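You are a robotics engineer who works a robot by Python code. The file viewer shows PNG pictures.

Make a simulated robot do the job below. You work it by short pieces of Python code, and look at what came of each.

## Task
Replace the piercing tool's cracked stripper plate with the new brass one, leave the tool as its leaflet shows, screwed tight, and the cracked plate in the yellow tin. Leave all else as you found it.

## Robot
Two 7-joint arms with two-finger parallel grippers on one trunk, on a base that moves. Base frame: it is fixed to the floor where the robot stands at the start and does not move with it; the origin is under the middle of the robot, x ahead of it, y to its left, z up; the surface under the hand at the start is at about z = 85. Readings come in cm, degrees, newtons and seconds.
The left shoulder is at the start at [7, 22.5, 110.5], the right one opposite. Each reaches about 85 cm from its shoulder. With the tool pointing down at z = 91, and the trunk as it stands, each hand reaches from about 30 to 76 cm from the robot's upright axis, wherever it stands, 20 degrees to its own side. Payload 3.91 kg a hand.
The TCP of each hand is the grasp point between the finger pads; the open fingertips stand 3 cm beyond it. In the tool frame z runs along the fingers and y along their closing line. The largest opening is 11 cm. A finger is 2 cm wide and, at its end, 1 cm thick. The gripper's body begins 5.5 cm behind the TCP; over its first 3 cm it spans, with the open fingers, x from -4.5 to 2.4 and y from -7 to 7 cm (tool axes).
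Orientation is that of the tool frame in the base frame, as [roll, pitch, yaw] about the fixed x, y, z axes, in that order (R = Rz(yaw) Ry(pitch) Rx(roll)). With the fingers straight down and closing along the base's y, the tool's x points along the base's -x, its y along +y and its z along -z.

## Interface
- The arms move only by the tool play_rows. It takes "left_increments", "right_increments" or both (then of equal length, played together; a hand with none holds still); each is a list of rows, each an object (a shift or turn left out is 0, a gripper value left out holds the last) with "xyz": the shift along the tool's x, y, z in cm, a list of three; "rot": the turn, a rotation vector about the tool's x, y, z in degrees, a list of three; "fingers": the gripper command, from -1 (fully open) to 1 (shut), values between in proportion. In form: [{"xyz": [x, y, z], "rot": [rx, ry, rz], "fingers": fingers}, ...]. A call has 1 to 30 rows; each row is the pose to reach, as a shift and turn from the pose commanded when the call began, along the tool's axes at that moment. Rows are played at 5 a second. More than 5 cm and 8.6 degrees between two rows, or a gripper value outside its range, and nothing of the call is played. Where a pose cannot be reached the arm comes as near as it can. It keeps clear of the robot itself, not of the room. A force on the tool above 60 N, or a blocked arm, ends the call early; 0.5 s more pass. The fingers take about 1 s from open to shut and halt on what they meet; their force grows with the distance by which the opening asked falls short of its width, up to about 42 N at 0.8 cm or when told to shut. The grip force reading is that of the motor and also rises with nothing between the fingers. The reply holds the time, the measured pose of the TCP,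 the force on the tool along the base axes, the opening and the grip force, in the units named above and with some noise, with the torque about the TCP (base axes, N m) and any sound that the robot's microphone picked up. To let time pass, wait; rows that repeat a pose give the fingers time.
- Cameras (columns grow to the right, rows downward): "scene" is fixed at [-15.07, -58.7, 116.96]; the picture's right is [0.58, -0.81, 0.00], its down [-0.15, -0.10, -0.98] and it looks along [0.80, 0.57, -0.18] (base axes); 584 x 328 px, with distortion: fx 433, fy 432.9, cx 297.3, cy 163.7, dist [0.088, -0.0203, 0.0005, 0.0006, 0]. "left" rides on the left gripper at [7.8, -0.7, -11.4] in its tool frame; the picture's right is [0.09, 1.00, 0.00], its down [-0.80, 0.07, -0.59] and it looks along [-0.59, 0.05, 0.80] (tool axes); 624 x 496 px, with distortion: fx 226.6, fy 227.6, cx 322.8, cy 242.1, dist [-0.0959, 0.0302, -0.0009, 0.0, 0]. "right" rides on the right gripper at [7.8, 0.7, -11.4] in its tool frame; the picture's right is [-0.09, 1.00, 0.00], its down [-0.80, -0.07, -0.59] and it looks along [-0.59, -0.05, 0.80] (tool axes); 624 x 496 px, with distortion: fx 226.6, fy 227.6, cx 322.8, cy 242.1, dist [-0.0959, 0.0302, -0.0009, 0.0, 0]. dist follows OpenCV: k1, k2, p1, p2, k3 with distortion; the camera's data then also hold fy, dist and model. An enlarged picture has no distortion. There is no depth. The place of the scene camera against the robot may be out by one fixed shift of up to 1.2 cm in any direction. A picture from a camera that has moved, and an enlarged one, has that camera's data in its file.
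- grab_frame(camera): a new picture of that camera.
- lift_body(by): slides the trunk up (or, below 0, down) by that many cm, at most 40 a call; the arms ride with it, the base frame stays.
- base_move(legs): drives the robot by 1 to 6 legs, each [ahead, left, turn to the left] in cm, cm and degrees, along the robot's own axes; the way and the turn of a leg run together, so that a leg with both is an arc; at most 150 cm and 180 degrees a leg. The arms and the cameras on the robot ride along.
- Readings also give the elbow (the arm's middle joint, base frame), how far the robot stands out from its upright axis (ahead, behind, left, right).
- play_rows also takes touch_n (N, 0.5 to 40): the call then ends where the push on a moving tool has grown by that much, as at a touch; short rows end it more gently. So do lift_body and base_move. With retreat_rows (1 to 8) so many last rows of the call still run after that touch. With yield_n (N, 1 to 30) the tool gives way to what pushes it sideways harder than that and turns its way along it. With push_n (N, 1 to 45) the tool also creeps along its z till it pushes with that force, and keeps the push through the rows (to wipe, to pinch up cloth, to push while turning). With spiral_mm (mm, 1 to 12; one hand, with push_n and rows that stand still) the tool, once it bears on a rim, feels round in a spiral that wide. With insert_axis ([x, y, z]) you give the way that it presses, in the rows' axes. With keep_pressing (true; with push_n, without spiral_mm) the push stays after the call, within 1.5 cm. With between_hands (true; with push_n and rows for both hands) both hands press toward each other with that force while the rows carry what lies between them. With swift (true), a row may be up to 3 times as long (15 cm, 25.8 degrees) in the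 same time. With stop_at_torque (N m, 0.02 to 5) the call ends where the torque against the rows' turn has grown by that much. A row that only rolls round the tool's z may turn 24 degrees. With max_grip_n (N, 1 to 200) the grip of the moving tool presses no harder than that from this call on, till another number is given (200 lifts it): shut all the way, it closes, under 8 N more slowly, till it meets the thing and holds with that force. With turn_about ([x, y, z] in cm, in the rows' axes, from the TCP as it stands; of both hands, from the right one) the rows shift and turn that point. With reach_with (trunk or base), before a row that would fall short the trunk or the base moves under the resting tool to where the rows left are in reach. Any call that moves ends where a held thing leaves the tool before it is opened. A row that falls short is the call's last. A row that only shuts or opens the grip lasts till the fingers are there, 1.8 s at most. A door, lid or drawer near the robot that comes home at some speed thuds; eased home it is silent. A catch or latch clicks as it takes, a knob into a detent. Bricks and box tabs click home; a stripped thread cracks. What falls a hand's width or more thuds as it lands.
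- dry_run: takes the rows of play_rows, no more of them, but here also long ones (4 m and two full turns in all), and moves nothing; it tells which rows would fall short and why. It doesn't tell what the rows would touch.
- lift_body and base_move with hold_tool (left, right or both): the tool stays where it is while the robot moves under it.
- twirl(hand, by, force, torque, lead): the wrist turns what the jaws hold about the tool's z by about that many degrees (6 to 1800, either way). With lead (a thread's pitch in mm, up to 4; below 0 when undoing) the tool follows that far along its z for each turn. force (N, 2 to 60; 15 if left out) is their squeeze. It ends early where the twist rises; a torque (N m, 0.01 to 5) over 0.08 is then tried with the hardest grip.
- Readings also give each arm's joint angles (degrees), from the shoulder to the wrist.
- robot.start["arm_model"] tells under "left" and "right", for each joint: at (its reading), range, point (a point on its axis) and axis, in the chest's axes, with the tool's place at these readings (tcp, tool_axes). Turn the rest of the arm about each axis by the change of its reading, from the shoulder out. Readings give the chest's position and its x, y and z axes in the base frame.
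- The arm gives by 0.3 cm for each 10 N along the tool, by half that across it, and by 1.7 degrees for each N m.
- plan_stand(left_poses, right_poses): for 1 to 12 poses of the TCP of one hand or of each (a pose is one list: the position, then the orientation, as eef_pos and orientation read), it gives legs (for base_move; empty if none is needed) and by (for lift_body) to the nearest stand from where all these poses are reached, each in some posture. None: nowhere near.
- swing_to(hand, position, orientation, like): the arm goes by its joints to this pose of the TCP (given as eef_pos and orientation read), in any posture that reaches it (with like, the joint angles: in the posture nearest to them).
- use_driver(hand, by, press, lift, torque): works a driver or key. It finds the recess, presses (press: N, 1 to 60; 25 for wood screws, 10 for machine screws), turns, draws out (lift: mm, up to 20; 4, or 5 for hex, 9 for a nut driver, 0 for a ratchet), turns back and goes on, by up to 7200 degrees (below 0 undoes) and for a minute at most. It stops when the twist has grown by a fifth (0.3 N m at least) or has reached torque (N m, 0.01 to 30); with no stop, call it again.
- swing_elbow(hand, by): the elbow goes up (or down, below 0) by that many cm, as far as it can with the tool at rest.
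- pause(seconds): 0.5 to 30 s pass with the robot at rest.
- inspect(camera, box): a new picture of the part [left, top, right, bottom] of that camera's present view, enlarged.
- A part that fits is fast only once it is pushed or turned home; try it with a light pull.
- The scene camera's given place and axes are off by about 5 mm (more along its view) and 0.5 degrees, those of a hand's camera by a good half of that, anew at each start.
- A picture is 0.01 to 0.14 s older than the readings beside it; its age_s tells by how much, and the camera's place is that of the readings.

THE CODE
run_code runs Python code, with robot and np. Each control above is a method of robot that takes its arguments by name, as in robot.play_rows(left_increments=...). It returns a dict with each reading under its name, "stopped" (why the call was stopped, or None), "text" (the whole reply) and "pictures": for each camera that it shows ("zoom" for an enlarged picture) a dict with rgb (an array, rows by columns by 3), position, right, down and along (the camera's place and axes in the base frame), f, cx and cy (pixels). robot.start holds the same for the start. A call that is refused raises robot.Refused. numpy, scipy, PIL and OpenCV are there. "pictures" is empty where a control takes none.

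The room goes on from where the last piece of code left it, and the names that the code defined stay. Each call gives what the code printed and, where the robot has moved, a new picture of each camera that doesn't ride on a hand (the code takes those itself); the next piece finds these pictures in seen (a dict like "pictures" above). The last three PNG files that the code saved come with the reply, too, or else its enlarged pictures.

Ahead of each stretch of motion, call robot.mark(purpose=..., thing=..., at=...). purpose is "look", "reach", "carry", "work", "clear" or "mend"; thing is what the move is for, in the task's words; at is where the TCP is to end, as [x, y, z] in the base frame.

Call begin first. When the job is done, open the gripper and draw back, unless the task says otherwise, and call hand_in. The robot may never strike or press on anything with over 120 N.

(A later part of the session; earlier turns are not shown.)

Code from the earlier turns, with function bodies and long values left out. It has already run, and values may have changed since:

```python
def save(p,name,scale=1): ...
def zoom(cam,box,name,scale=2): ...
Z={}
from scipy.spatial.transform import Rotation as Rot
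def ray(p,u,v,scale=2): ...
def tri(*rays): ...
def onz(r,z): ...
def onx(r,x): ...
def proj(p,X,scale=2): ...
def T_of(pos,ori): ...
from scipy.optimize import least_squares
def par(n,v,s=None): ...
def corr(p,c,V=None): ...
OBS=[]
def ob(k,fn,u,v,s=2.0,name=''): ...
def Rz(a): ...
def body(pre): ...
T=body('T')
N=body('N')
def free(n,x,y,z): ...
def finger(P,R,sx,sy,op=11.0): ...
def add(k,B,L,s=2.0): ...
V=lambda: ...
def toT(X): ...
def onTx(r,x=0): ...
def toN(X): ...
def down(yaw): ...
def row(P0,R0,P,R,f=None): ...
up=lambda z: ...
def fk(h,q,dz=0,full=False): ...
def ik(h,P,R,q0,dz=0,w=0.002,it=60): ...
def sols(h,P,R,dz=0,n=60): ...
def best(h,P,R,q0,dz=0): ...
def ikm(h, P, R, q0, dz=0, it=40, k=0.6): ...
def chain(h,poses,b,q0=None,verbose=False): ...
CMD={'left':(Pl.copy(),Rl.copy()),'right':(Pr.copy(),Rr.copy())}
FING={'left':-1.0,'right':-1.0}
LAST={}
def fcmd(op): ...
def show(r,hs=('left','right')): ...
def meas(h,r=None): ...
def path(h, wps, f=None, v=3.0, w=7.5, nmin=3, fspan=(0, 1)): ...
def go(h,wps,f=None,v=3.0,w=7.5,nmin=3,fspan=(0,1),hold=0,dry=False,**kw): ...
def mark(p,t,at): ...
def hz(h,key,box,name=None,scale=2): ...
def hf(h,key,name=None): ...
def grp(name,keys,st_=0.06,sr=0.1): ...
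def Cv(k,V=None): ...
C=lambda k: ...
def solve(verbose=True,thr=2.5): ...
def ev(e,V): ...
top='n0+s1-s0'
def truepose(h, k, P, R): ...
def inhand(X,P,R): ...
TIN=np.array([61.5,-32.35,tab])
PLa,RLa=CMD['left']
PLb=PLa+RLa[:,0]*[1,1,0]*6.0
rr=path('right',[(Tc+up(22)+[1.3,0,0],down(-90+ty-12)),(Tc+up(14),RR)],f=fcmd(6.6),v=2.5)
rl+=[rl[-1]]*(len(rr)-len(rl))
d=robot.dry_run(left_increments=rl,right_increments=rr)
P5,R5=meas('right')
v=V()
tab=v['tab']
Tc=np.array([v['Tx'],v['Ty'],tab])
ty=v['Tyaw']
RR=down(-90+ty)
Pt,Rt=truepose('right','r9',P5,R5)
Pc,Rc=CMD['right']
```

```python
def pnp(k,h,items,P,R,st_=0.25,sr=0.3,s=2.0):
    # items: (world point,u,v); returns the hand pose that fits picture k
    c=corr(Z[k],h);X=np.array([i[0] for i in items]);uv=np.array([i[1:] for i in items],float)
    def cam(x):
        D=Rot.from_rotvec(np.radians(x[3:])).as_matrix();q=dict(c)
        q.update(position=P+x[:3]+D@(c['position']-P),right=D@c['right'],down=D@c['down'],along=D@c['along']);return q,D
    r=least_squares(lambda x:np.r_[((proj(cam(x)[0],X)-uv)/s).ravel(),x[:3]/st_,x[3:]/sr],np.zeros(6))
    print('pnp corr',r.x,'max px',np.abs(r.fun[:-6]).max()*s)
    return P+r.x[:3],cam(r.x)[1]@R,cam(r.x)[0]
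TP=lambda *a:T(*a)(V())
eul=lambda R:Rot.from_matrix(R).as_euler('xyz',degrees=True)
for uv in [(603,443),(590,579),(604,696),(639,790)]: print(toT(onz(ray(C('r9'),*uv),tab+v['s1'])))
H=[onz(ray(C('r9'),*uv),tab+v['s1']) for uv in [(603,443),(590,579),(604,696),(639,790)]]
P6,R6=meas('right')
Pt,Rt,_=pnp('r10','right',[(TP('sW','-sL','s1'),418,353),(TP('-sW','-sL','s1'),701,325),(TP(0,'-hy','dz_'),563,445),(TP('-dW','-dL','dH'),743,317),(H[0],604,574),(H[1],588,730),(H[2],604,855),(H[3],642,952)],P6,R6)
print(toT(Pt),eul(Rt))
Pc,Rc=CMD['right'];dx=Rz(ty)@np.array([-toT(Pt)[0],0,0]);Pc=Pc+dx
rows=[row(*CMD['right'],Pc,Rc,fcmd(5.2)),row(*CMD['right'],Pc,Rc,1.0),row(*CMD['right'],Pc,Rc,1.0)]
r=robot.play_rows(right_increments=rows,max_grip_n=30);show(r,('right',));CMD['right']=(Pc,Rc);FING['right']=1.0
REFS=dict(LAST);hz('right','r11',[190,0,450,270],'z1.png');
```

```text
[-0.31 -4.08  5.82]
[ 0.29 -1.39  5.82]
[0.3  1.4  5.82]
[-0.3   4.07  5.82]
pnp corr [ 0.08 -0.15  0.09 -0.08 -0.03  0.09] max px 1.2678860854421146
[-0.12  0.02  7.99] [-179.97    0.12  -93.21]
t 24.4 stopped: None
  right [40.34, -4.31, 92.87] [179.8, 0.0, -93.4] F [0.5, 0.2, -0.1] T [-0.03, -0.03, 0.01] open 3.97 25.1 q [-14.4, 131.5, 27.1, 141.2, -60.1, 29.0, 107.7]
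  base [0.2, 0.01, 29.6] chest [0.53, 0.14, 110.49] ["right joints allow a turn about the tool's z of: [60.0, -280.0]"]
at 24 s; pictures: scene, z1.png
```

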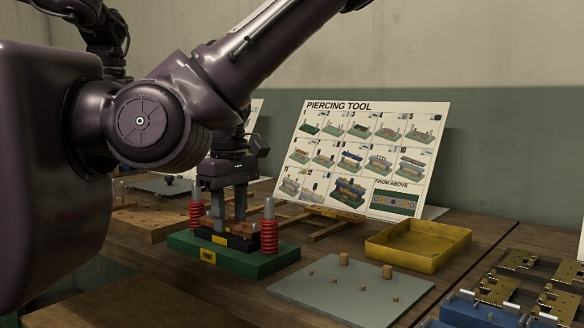

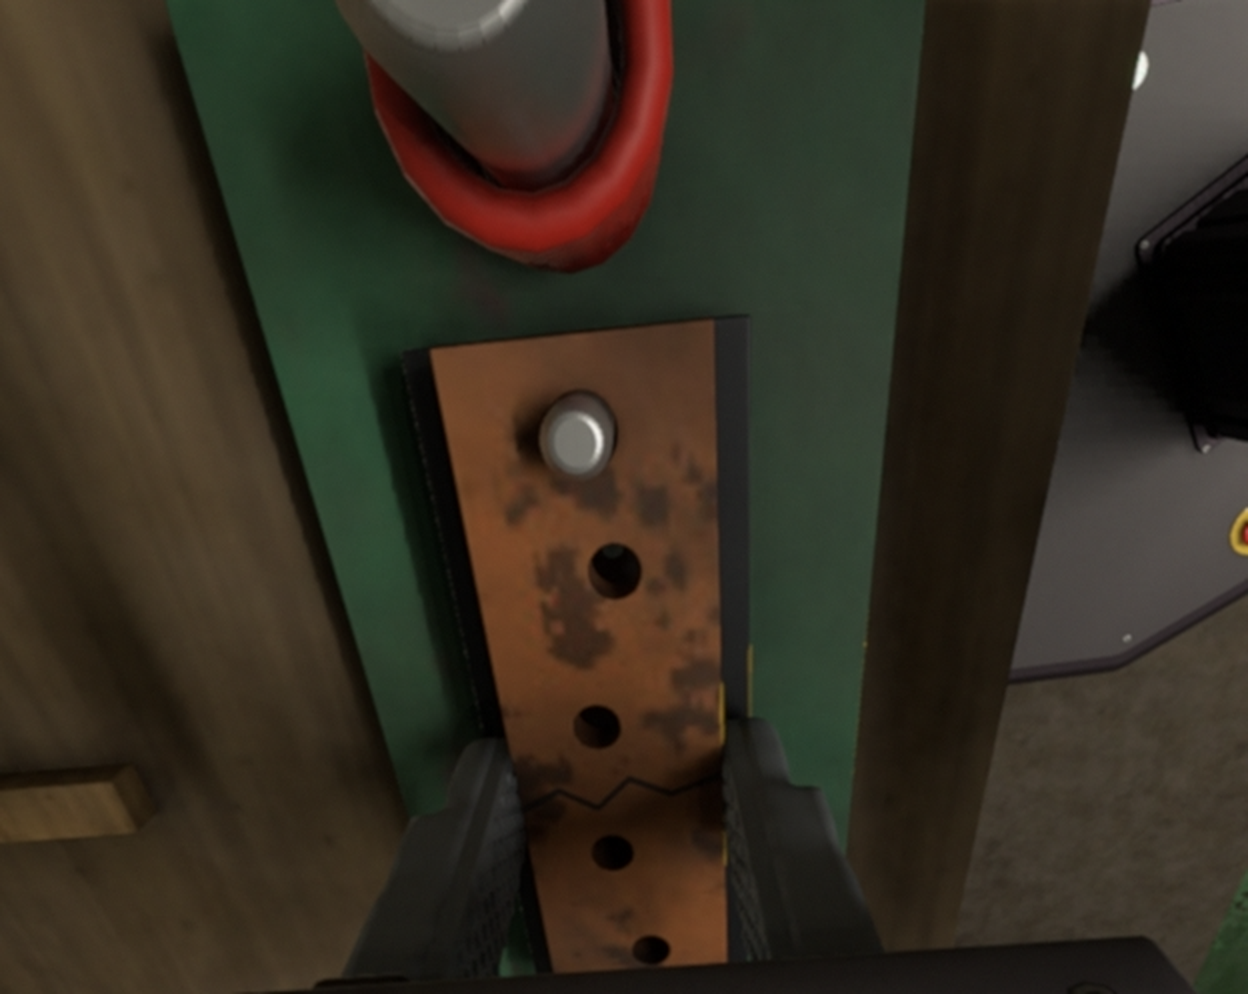

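```python
mark('carry','cracked stripper plate',TIN+up(3.3))
Pc,Rc=CMD['right'];PS_cmd=(Pc.copy(),Rc.copy())
r=go('right',[(Pc+up(3.0),Rc)],v=0.5,touch_n=15)
REFS1=dict(LAST);hz('right','r12',[190,0,450,270],'z1.png');hz('scene','s15',[170,170,300,260],'z2.png');
```

```text
t 26.7 stopped: None
  right [40.25, -4.31, 95.87] [179.8, 0.0, -93.4] F [-0.1, -0.8, -4.6] T [0.0, -0.01, 0.0] open 3.97 24.9 q [-9.4, 131.5, 29.0, 140.4, -62.9, 35.4, 106.8]
  base [0.2, 0.01, 29.6] chest [0.54, 0.13, 110.46] ["right joints allow a turn about the tool's z of: [60.0, -280.0]"]
at 27 s; pictures: scene, z1.png, z2.png
```

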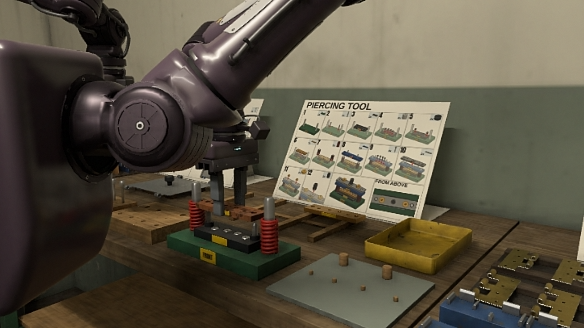

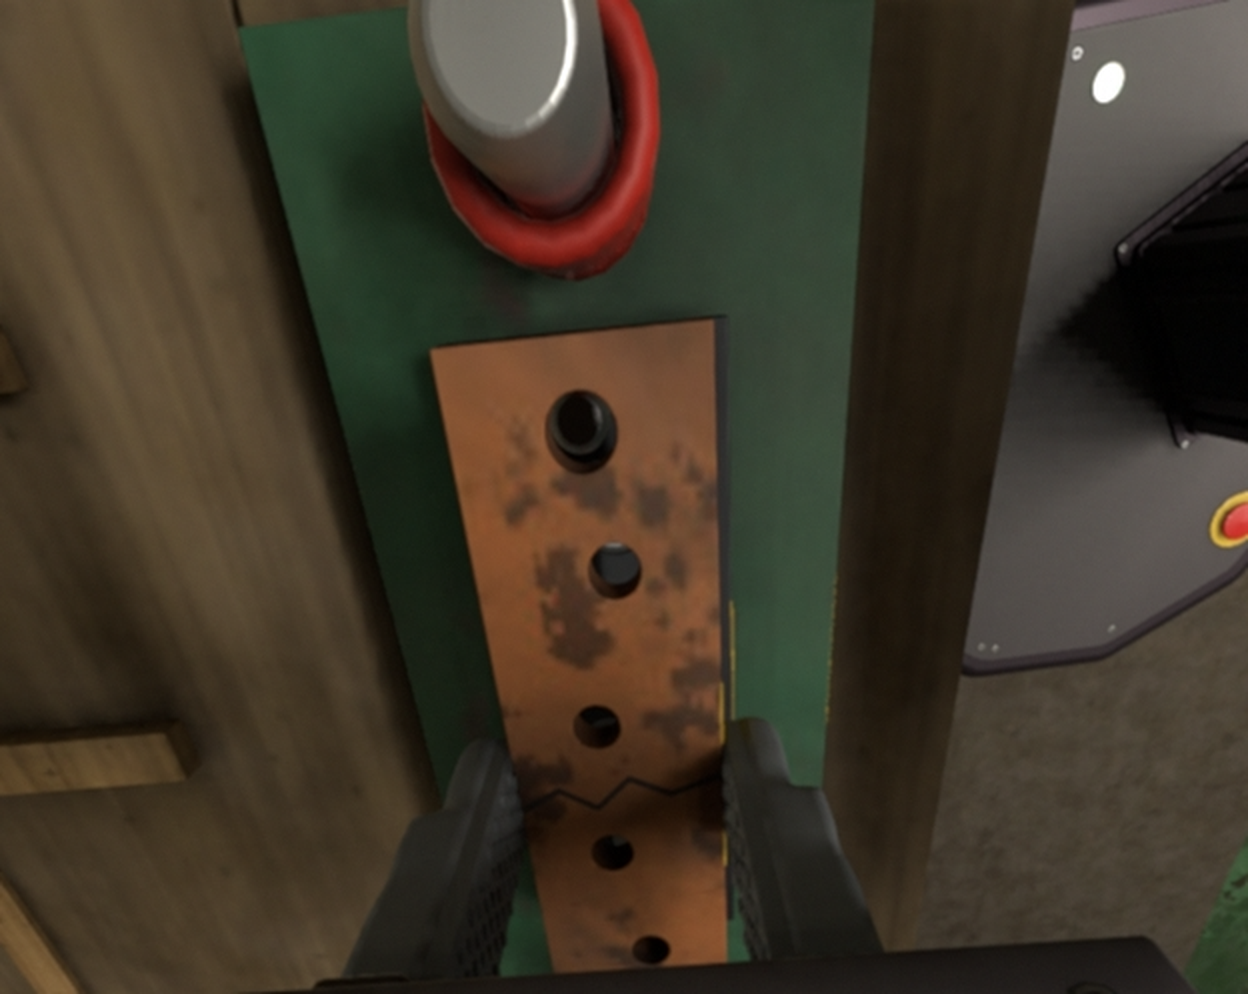

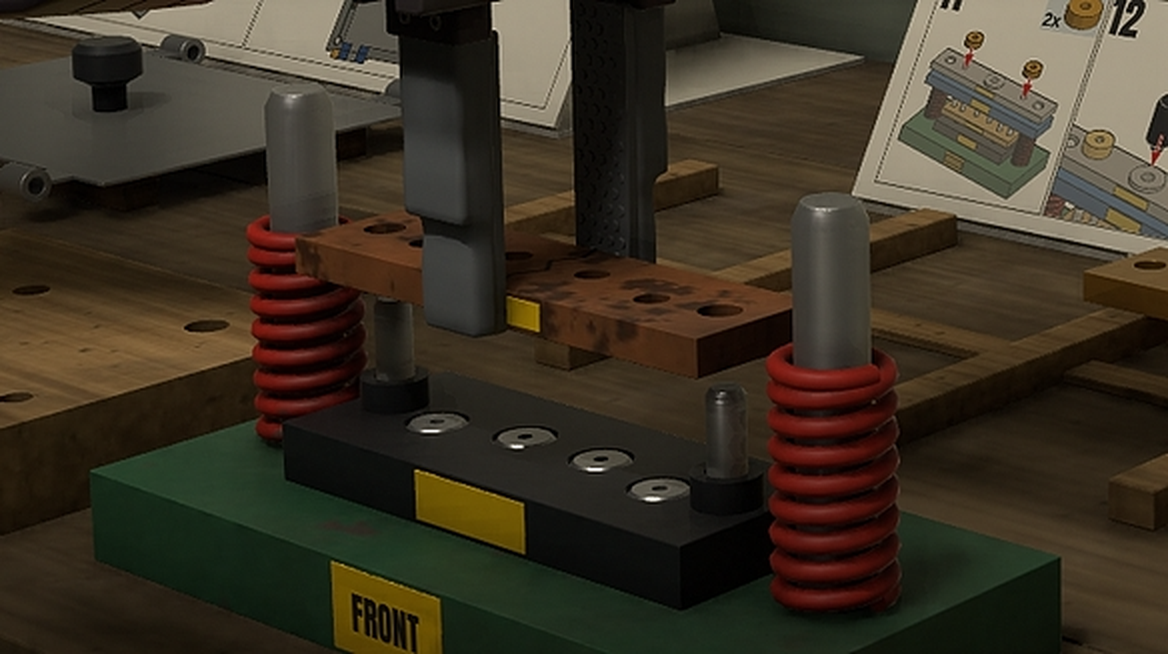

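```python
TIN=np.array([61.5,-32.35,tab]);RT=down(176.3)
ex=Rz(ty)[:,0]
wps=[(Tc+up(13.2)+ex*0.8,RR),(Tc+up(14.2)+ex*7,RR),(np.array([56,-20,tab+13]),down(-135)),(TIN+up(8.5),RT),(TIN+up(4.6),RT)]
d=go('right',wps,v=3.0,dry=True)
if 'every row' in d['text']:
    r=go('right',wps,v=3.0)
    hf('right','r13','z1.png');hz('scene','s16',[330,170,500,290],'z2.png')
```

```text
22 every row is in reach
t 28.8 stopped: stopped in row 9 (right hand): the held thing left the tool; the commanded pose is now the measured one
  right [50.79, -8.05, 99.35] [179.9, -0.2, -101.4] F [0.2, 0.2, -1.0] T [-0.04, 0.01, -0.01] open 2.66 0.0 q [-9.6, 134.2, 18.6, 119.8, -68.7, 38.8, 89.9]
  base [0.21, -0.0, 29.6] chest [0.53, 0.4, 110.52] ["right joints allow a turn about the tool's z of: [80.0, -260.0]", 'heard: thud', 'stopped in row 9 (right hand): the held thing left the tool; the commanded pose is now the measured one']
at 30 s; pictures: scene, z1.png, z2.png
```

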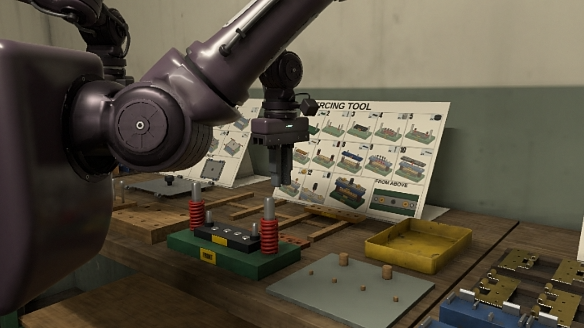

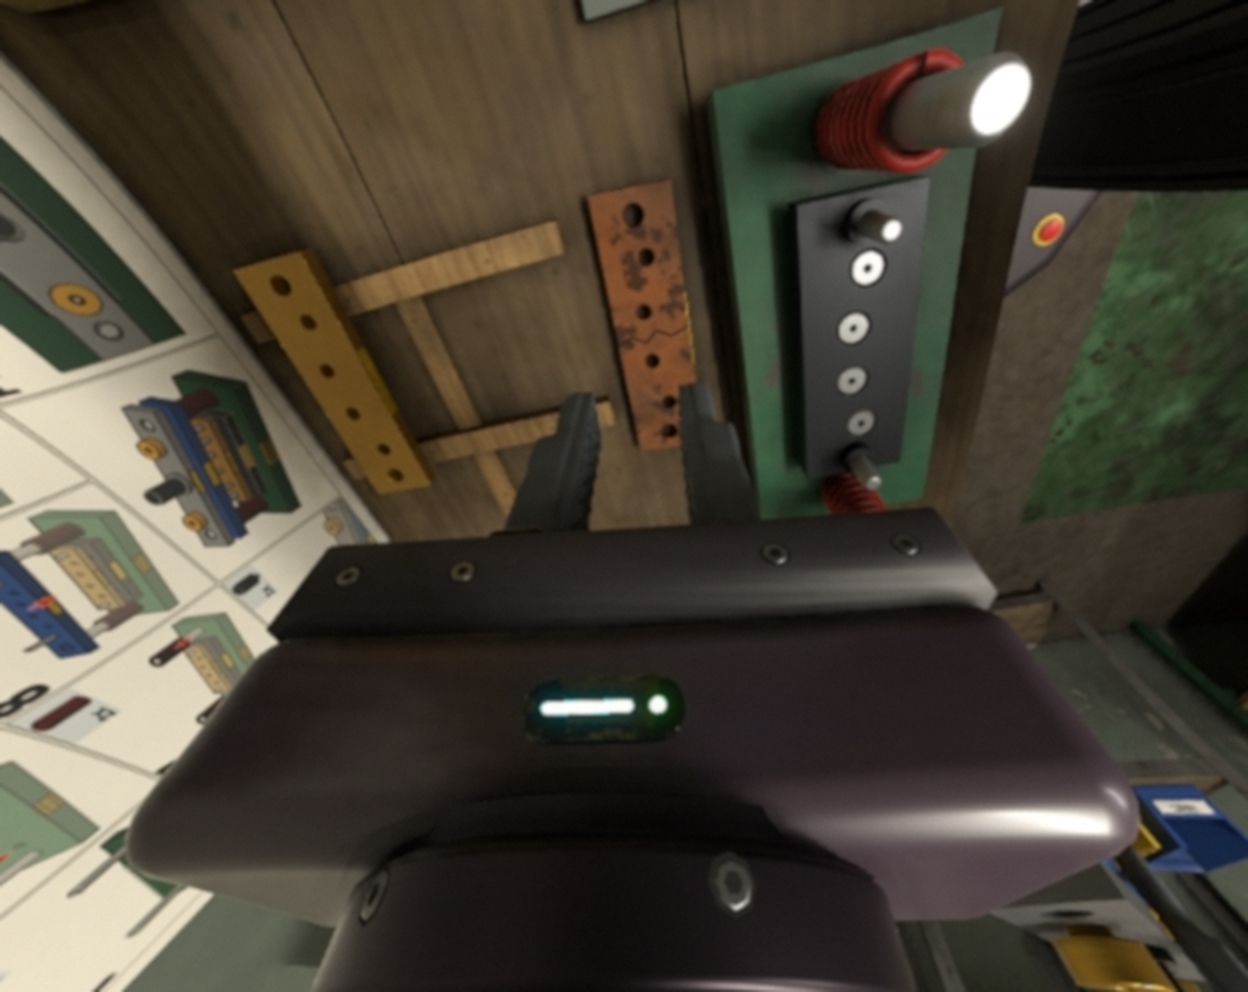

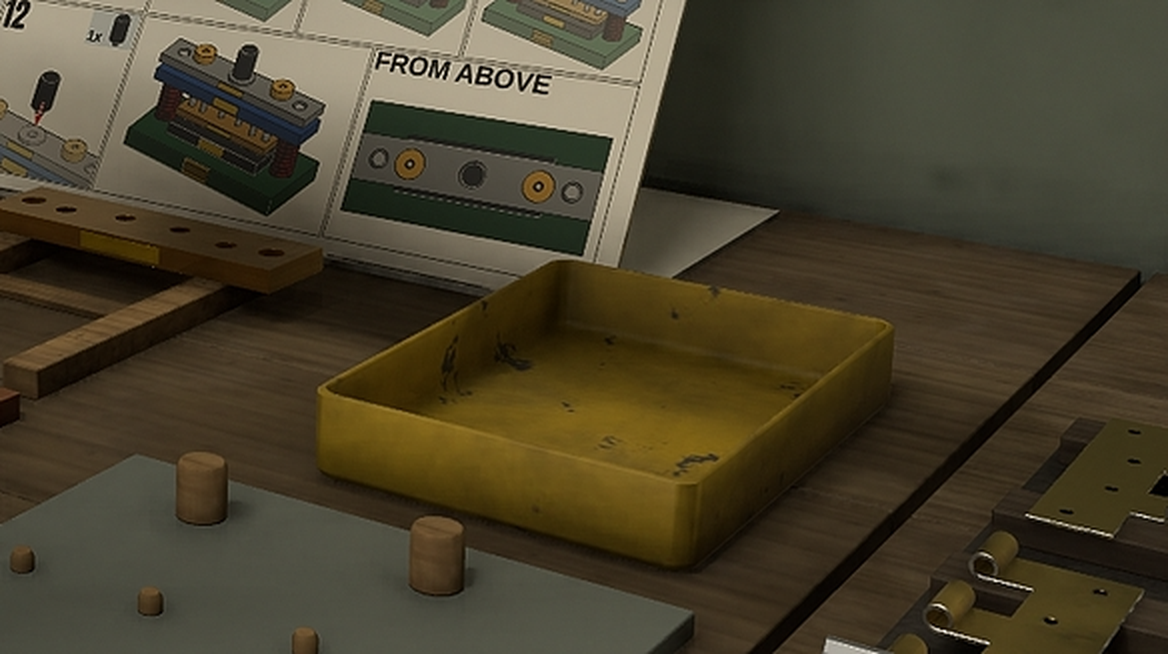

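```python
print(LAST['left_ft_force'],LAST['left_opening'],LAST['left_eef_pos'],LAST['left_orientation'])
FING['right']=fcmd(2.66)
P7,R7=meas('right')
hz('right','r14',[250,60,470,250],'z1.png');hz('scene','s17',[170,170,330,275],'z2.png');hf('left','l14','z3.png');
```

```text
[-1.4, 0.8, -26.6] 4.59 [34.74, 21.35, 107.17] [-179.8, 0.6, 116.0]
at 30 s; pictures: z1.png, z2.png, z3.png
```

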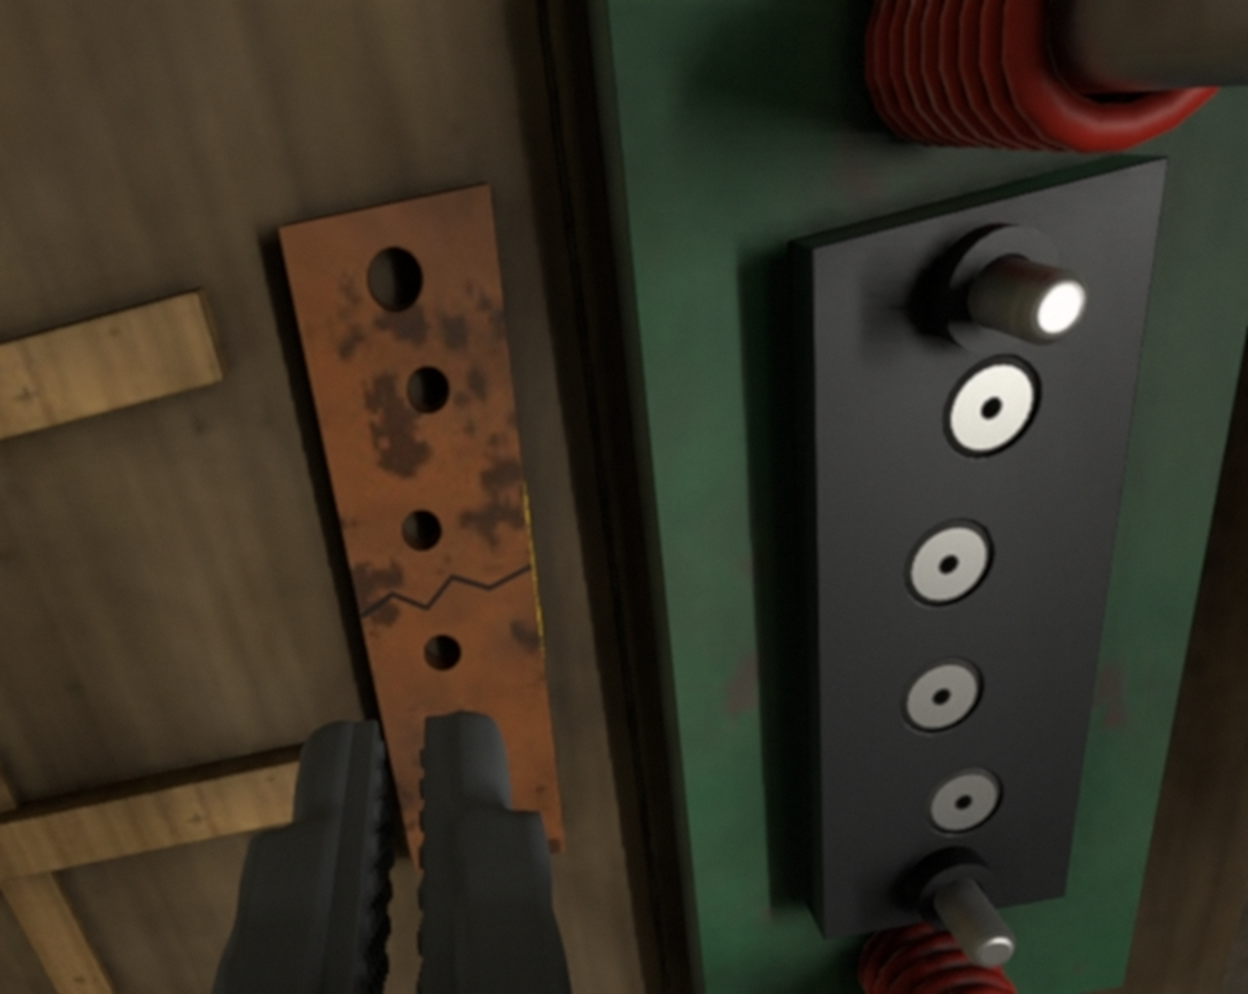

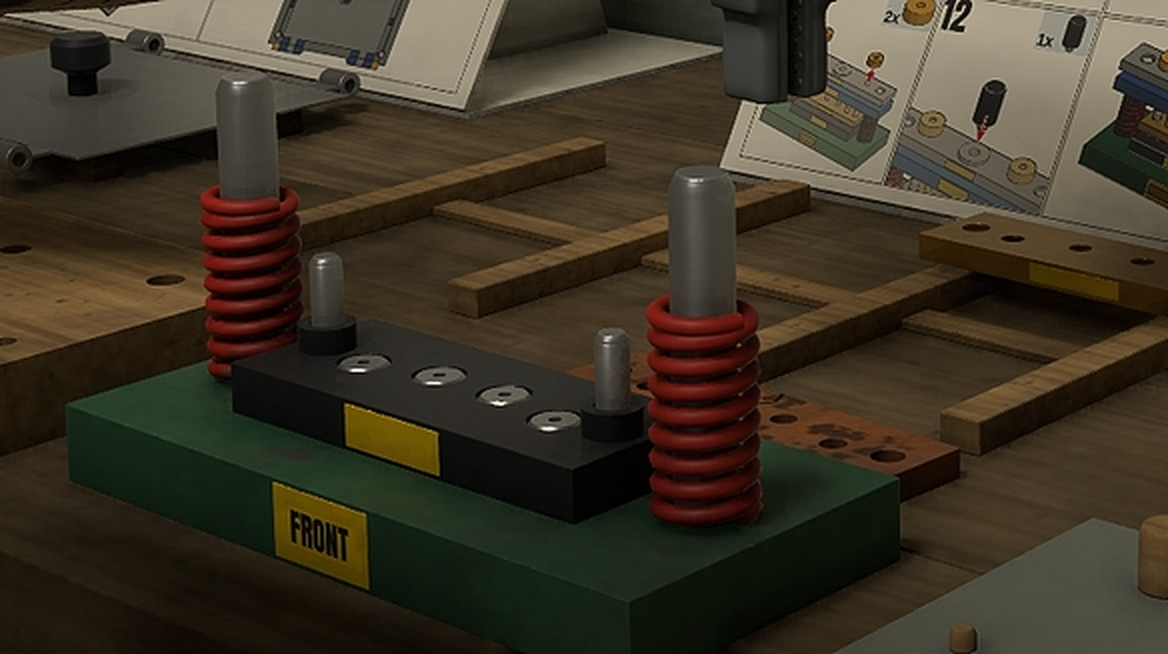

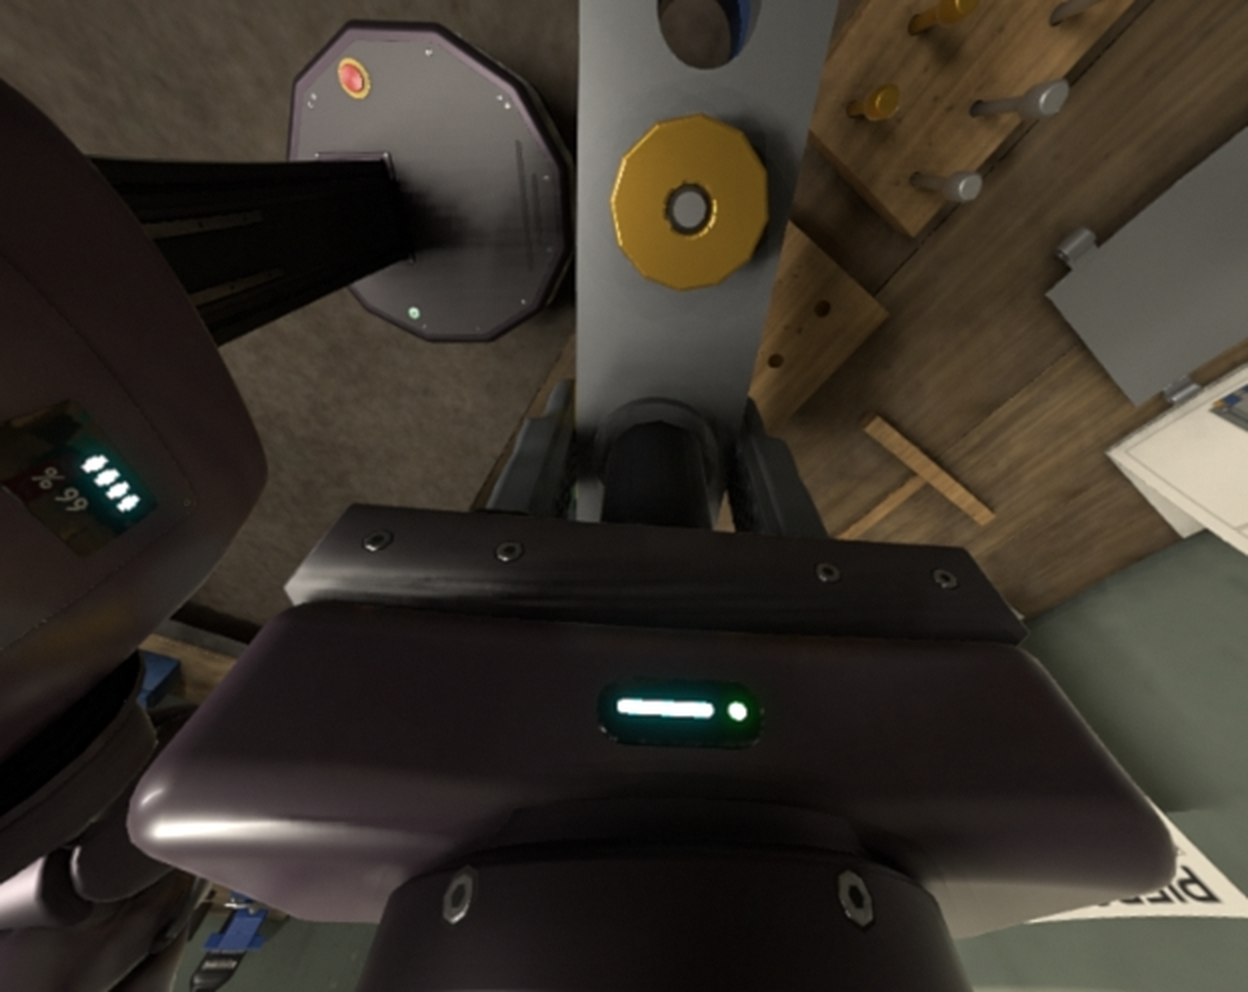

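```python
FING['right']=1.0
print(Z['r13']['position'],Z['r14']['position'])
Pt7,Rt7,c14=pnp('r14','right',[(TP('sW*0+dW','-dL','dH'),812,248),(TP('-dW','-dL','dH'),1167,158),(TP('dW','dL','dH'),825,938),(TP('-dW','dL','dH'),1065,895),(TP(0,'-hy','dz_'),1061,306),(TP(0,'hy','dz_'),994,951),(TP('-bW','bL','bH'),1124,988),(np.array([v['railA1_x'],v['railA1_y'],tab+v['n0']]),201,292),(np.array([v['railA2_x'],v['railA2_y'],tab+v['n0']]),221,379)],P7,R7)
print(P7,Pt7,eul(Rt7))
cs=[onz(ray(c14,*uv),tab+0.99) for uv in [(279,229),(488,184),(564,851),(395,279),(428,389),(422,530),(442,652)]]
for c in cs: print(c,toT(c))
print('scene',onz(ray(C('s17'),959,449),tab+0.99),onz(ray(C('s17'),888,456),tab+0.99))
print('tool check',proj(C('s17'),[TP('-bW','-bL','bH'),TP('-bW','bL','bH'),TP('bW','-bL','bH'),TP(0,'-py','pz')]))
def fit2d(A,B):
    A=np.array(A)[:,:2];B=np.array(B)[:,:2];a=A-A.mean(0);b=B-B.mean(0)
    th=np.arctan2((a[:,0]*b[:,1]-a[:,1]*b[:,0]).sum(),(a*b).sum());R=Rz(np.degrees(th))[:2,:2]
    t=B.mean(0)-R@A.mean(0);return t,np.degrees(th),np.abs(A@R.T+t-B).max()
sW,sL,hy=v['sW'],v['sL'],v['hy']
HOL=[(-0.3,-4.08),(0.3,-1.39),(0.3,1.39),(-0.3,4.08)]
print(fit2d([(sW,-sL),(-sW,-sL),(-sW,sL),(0,-hy)]+HOL[:3],cs))
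print('rail2 end',onz(ray(C('r13'),611,401),tab+1.07),onz(ray(C('r13'),614,421),tab+1.07))
```

```text
[ 48.53 -15.35 110.74] [ 48.61 -15.64 110.64]
pnp corr [-0.02 -0.11  0.09 -0.22 -0.05 -0.09] max px 3.8214911961186147
[50.79 -8.05 99.35] [50.77 -8.16 99.44] [ 179.99   -0.41 -101.49]
[ 51.41 -14.62  85.99] [11.64 -9.39  0.99]
[ 47.5  -14.18  85.99] [ 7.7  -9.19  0.99]
[49.2   0.18 85.99] [8.51 5.25 0.99]
[ 49.58 -13.24  85.99] [ 9.72 -8.13  0.99]
[ 49.51 -11.24  85.99] [ 9.53 -6.13  0.99]
[50.42 -8.63 85.99] [10.27 -3.47  0.99]
[50.76 -5.88 85.99] [10.44 -0.7   0.99]
scene [ 51.19 -14.74  85.99] [ 49.47 -13.3   85.99]
tool check [[630.24 601.12]
 [ 66.66 405.09]
 [899.01 477.22]
 [702.15 174.09]]
(array([50.3 , -7.22]), np.float64(-6.7880710033463485), np.float64(0.030836423414126735))
rail2 end [53.87 -3.95 86.07] [54.13 -2.62 86.07]
at 30 s; pictures: none, as the robot has not moved
```

```python
Oc=np.array([50.3,-7.22,tab]);RO=down(-90-6.8)
CMD['right']=(Pt7,Rt7)
mark('mend','cracked stripper plate',Oc+up(3.0))
r=go('right',[(Oc+up(8),RO),(Oc+up(4.6),RO)],f=fcmd(5.7),v=1.6,fspan=(0,0.15),max_grip_n=200)
hz('right','r15',[190,0,450,270],'z1.png');
```

```text
t 32.2 stopped: None
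  right [50.29, -7.0, 89.5] [179.8, 0.8, -96.7] F [0.8, 0.2, -0.3] T [0.03, 0.03, 0.0] open 5.71 0.1 q [-22.8, 130.6, 16.9, 123.7, -58.0, 23.8, 91.6]
  base [0.2, 0.01, 29.6] chest [0.65, 0.03, 110.5] ["right joints allow a turn about the tool's z of: [80.0, -270.0]"]
at 32 s; pictures: scene, z1.png
```

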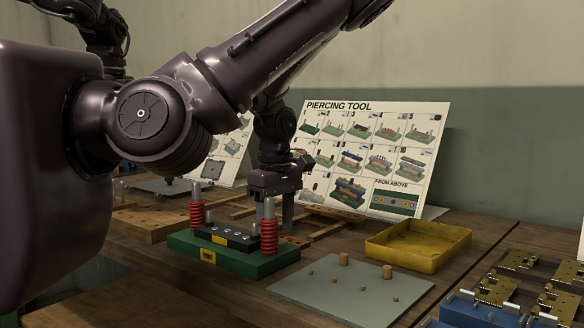

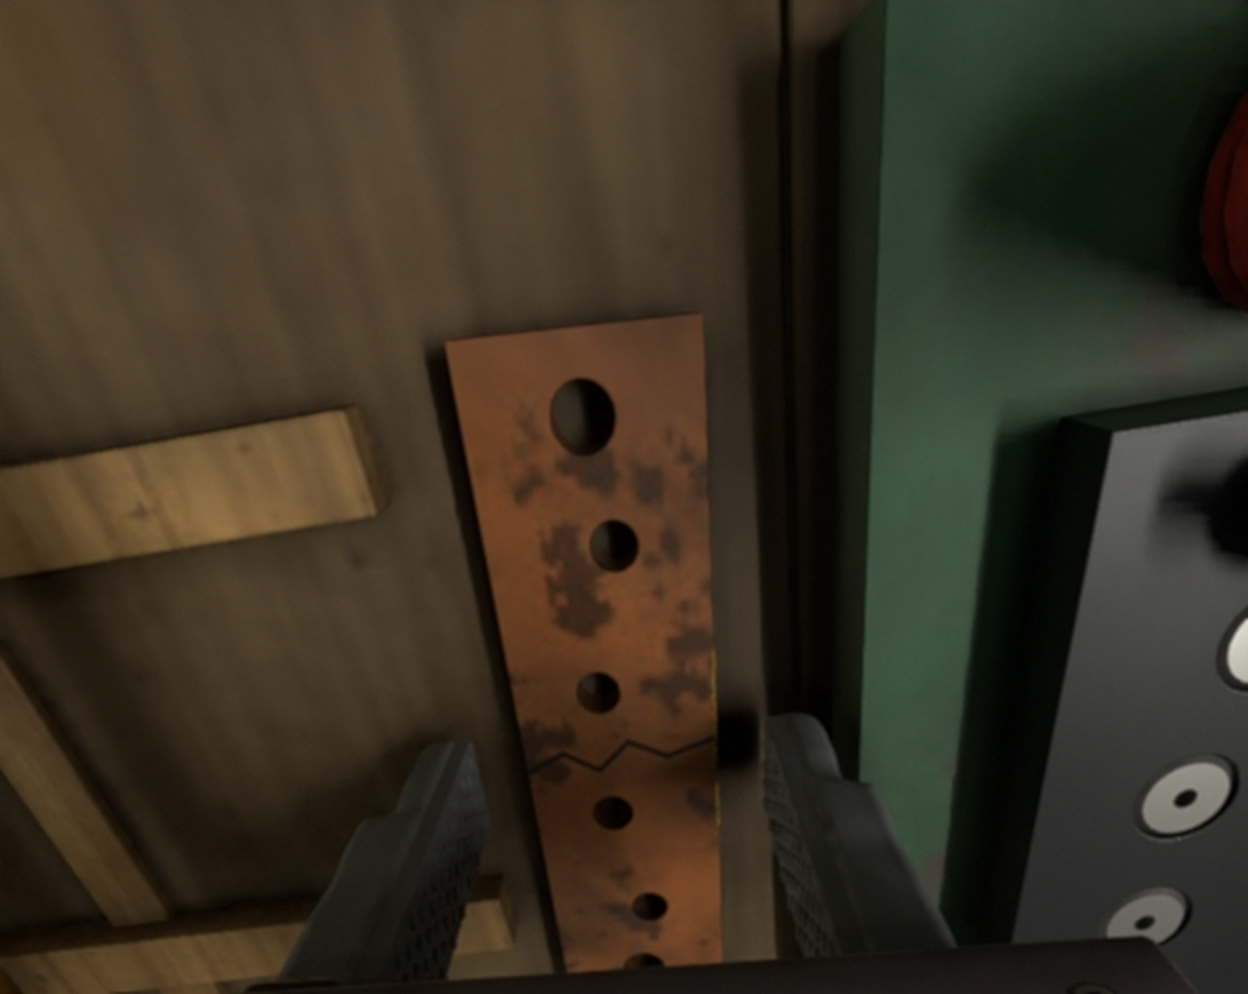

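```python
Pc,Rc=CMD['right']
Rc2=Rc@Rot.from_rotvec(np.radians([0,0.5,0])).as_matrix();print(eul(Rc2))
r=go('right',[(Pc+up(-2.0),Rc2)],v=0.3,touch_n=3)
```

```text
[-180.    -0.5  -96.8]
t 34.4 stopped: stopped in row 8 (right hand): the force on the tool changed by as much as was asked; the commanded pose now lies on the row's line, as far along as the tool got
  right [50.29, -7.1, 87.98] [-179.9, 0.4, -96.8] F [-0.5, 0.2, 1.3] T [-0.01, -0.04, 0.02] open 5.71 0.0 q [-25.4, 130.8, 16.9, 123.5, -56.7, 21.7, 92.0]
  base [0.2, 0.01, 29.6] chest [0.62, 0.03, 110.5] ["right joints allow a turn about the tool's z of: [80.0, -270.0]", "stopped in row 8 (right hand): the force on the tool changed by as much as was asked; the commanded pose now lies on the row's line, as far along as the tool got"]
at 34 s; pictures: scene
```

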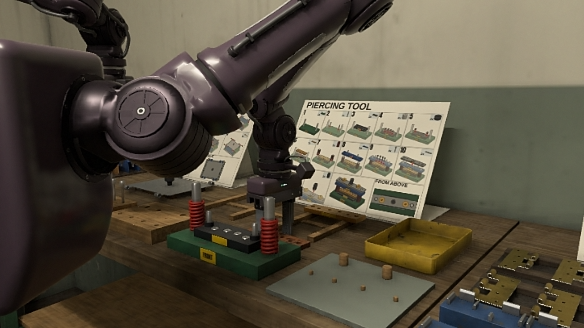

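```python
r=robot.play_rows(right_increments=[{'fingers':1.0}],max_grip_n=200);show(r,('right',));FING['right']=1.0
hz('right','r16',[190,0,450,270])
Pc,Rc=CMD['right']
if 3.7<r['right_opening']<4.2:
    mark('carry','cracked stripper plate',TIN+up(3.3))
    r=go('right',[(Pc+up(4.3)+[0.5,0,0],Rc)],v=1.0)
hz('right','r17',[190,0,450,270],'z1.png');hz('scene','s18',[240,180,360,270],'z2.png');
```

```text
t 35.6 stopped: None
  right [50.34, -7.03, 88.05] [-180.0, 0.4, -96.8] F [0.7, 0.3, 1.0] T [-0.3, -0.03, 0.05] open 3.95 41.9 q [-25.6, 130.9, 17.0, 123.3, -56.7, 22.0, 92.0]
  base [0.21, 0.02, 29.6] chest [0.64, 0.04, 110.5] ["right joints allow a turn about the tool's z of: [80.0, -270.0]"]
t 37.8 stopped: stopped in row 7 (right hand): the held thing left the tool; the commanded pose is now the measured one
  right [51.01, -7.11, 92.35] [179.7, 0.1, -96.7] F [-0.4, 0.3, -1.0] T [0.0, -0.02, -0.02] open 0.04 30.4 q [-19.7, 132.1, 18.0, 121.8, -60.9, 28.8, 90.1]
  base [0.2, 0.01, 29.6] chest [0.63, 0.03, 110.5] ["right joints allow a turn about the tool's z of: [80.0, -260.0]", 'stopped in row 7 (right hand): the held thing left the tool; the commanded pose is now the measured one']
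at 38 s; pictures: scene, z1.png, z2.png
```

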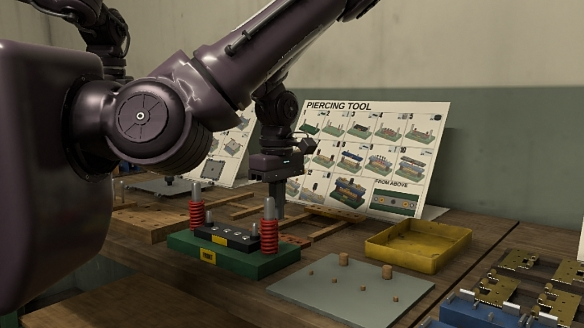

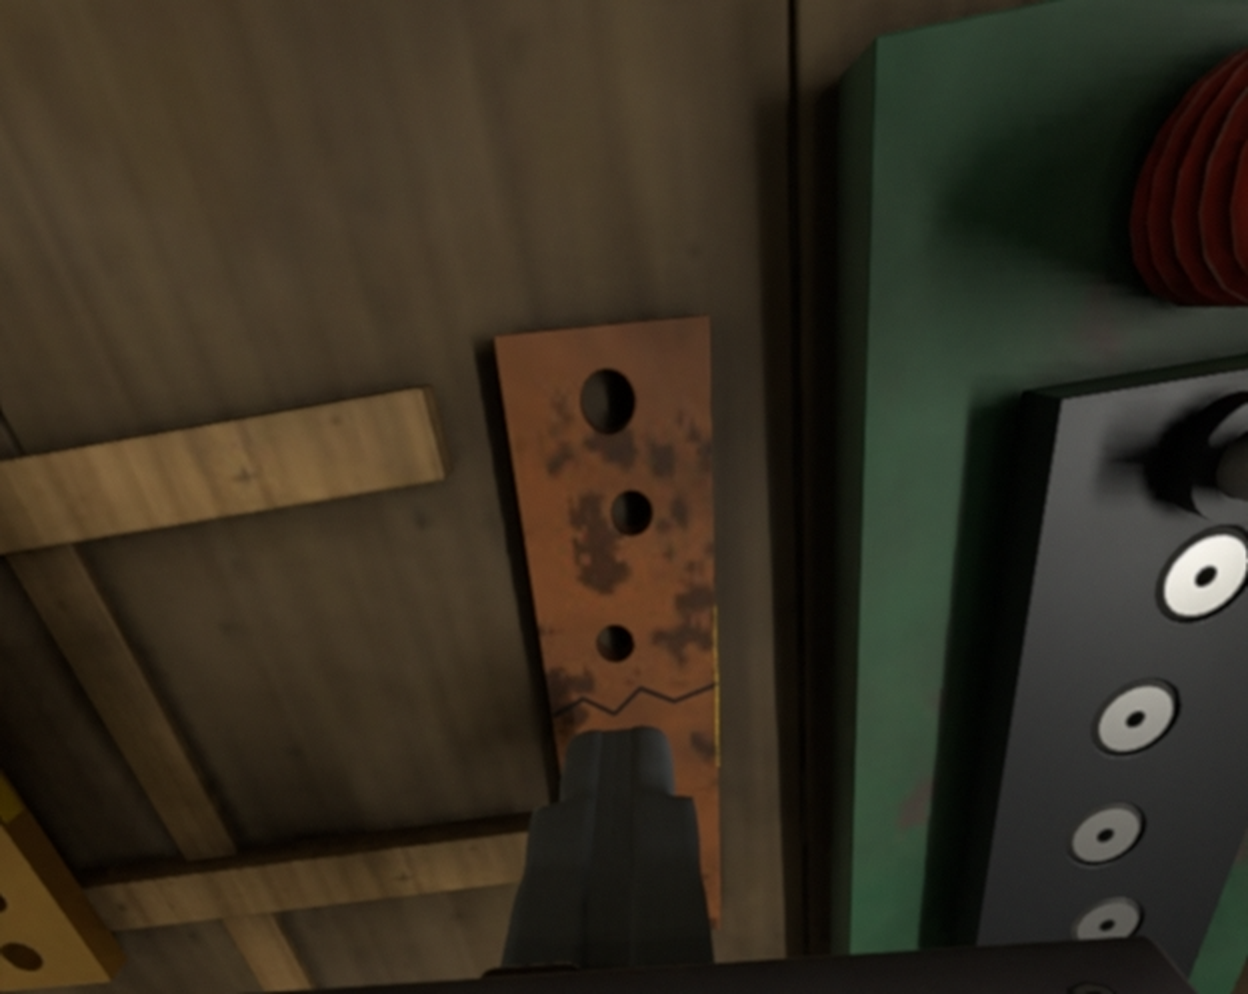

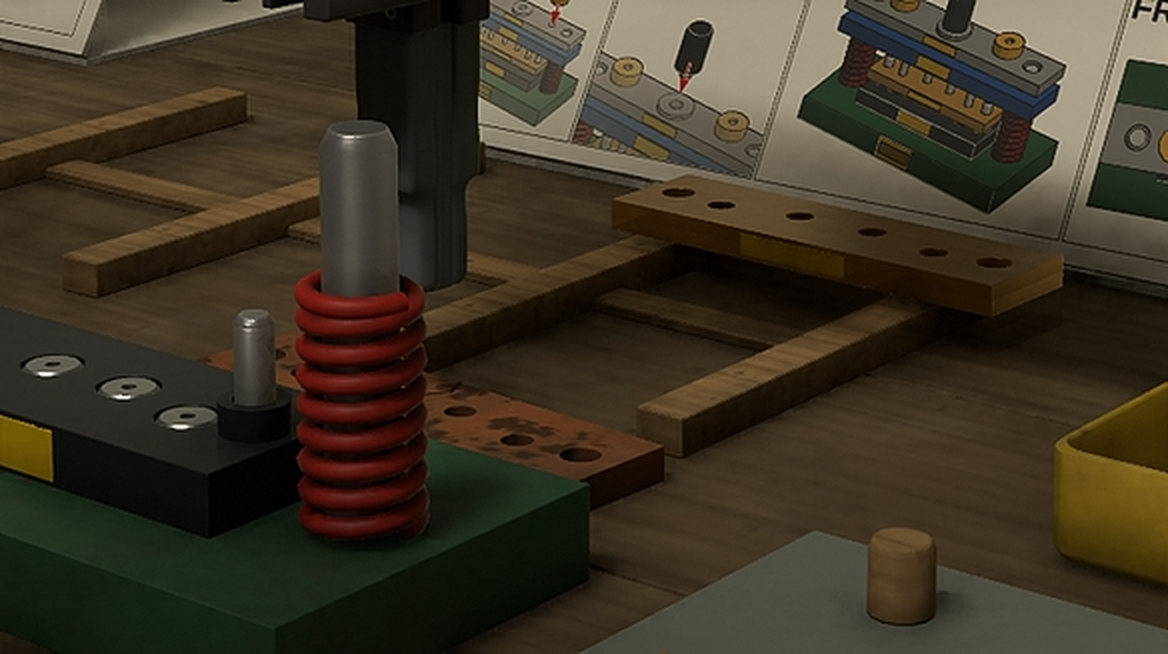

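```python
save(Z['r16'],'z1.png',2)
P8,R8=meas('right');c=corr(Z['r17'],'right')
cs=[onz(ray(c,*uv),tab+0.99) for uv in [(495,337),(710,317),(608,401),(631,512),(615,643)]]
print(fit2d([(sW,-sL),(-sW,-sL),(0,-hy)]+HOL[:2],cs))
print('scene',onz(ray(C('s18'),663,447),tab+0.99),onz(ray(C('s18'),580,454),tab+0.99))
hz('scene','s19',[262,165,312,215],'z2.png')
hz('right','r18',[280,170,360,270],'z3.png')
print(r['text'])
```

```text
(array([50.69, -6.92]), np.float64(-7.439999891429362), np.float64(0.03333139810465724))
scene [ 51.46 -14.71  85.99] [ 49.8  -13.21  85.99]
time: 37.8
left_eef_pos: [34.79, 21.15, 107.21]
left_orientation: [-179.8, 0.6, 115.9]
left_ft_force: [0.1, 0.2, -26.5]
left_torque: [-0.14, -0.08, 0.03]
left_opening: 4.59
left_grip_force: 42.2
left_joint angles: [153.1, 11.3, -119.4, 103.4, -59.7, 56.4, 87.7]
left_elbow: [5.47, 33.75, 136.57]
right_eef_pos: [51.01, -7.11, 92.35]
right_orientation: [179.7, 0.1, -96.7]
right_ft_force: [-0.4, 0.3, -1.0]
right_torque: [0.0, -0.02, -0.02]
right_opening: 0.04
right_grip_force: 30.4
right_joint angles: [-19.7, 132.1, 18.0, 121.8, -60.9, 28.8, 90.1]
right_elbow: [35.66, -30.88, 129.17]
right joints allow a turn about the tool's z of: [80.0, -260.0]
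trunk travel left (down, up): [-60.0, 34.0]
robot x, y, heading: [0.2, 0.01, 29.6]
stands out: [46.8, 26.5, 33.1, 52.6]
chest position: [0.63, 0.03, 110.5]
chest axes: [[0.8687, 0.4954, -0.0055], [-0.4954, 0.8687, 0.0013], [0.0054, 0.0017, 1.0]]
stopped in row 7 (right hand): the held thing left the tool; the commanded pose is now the measured one
at 38 s; pictures: z1.png, z2.png, z3.png
```

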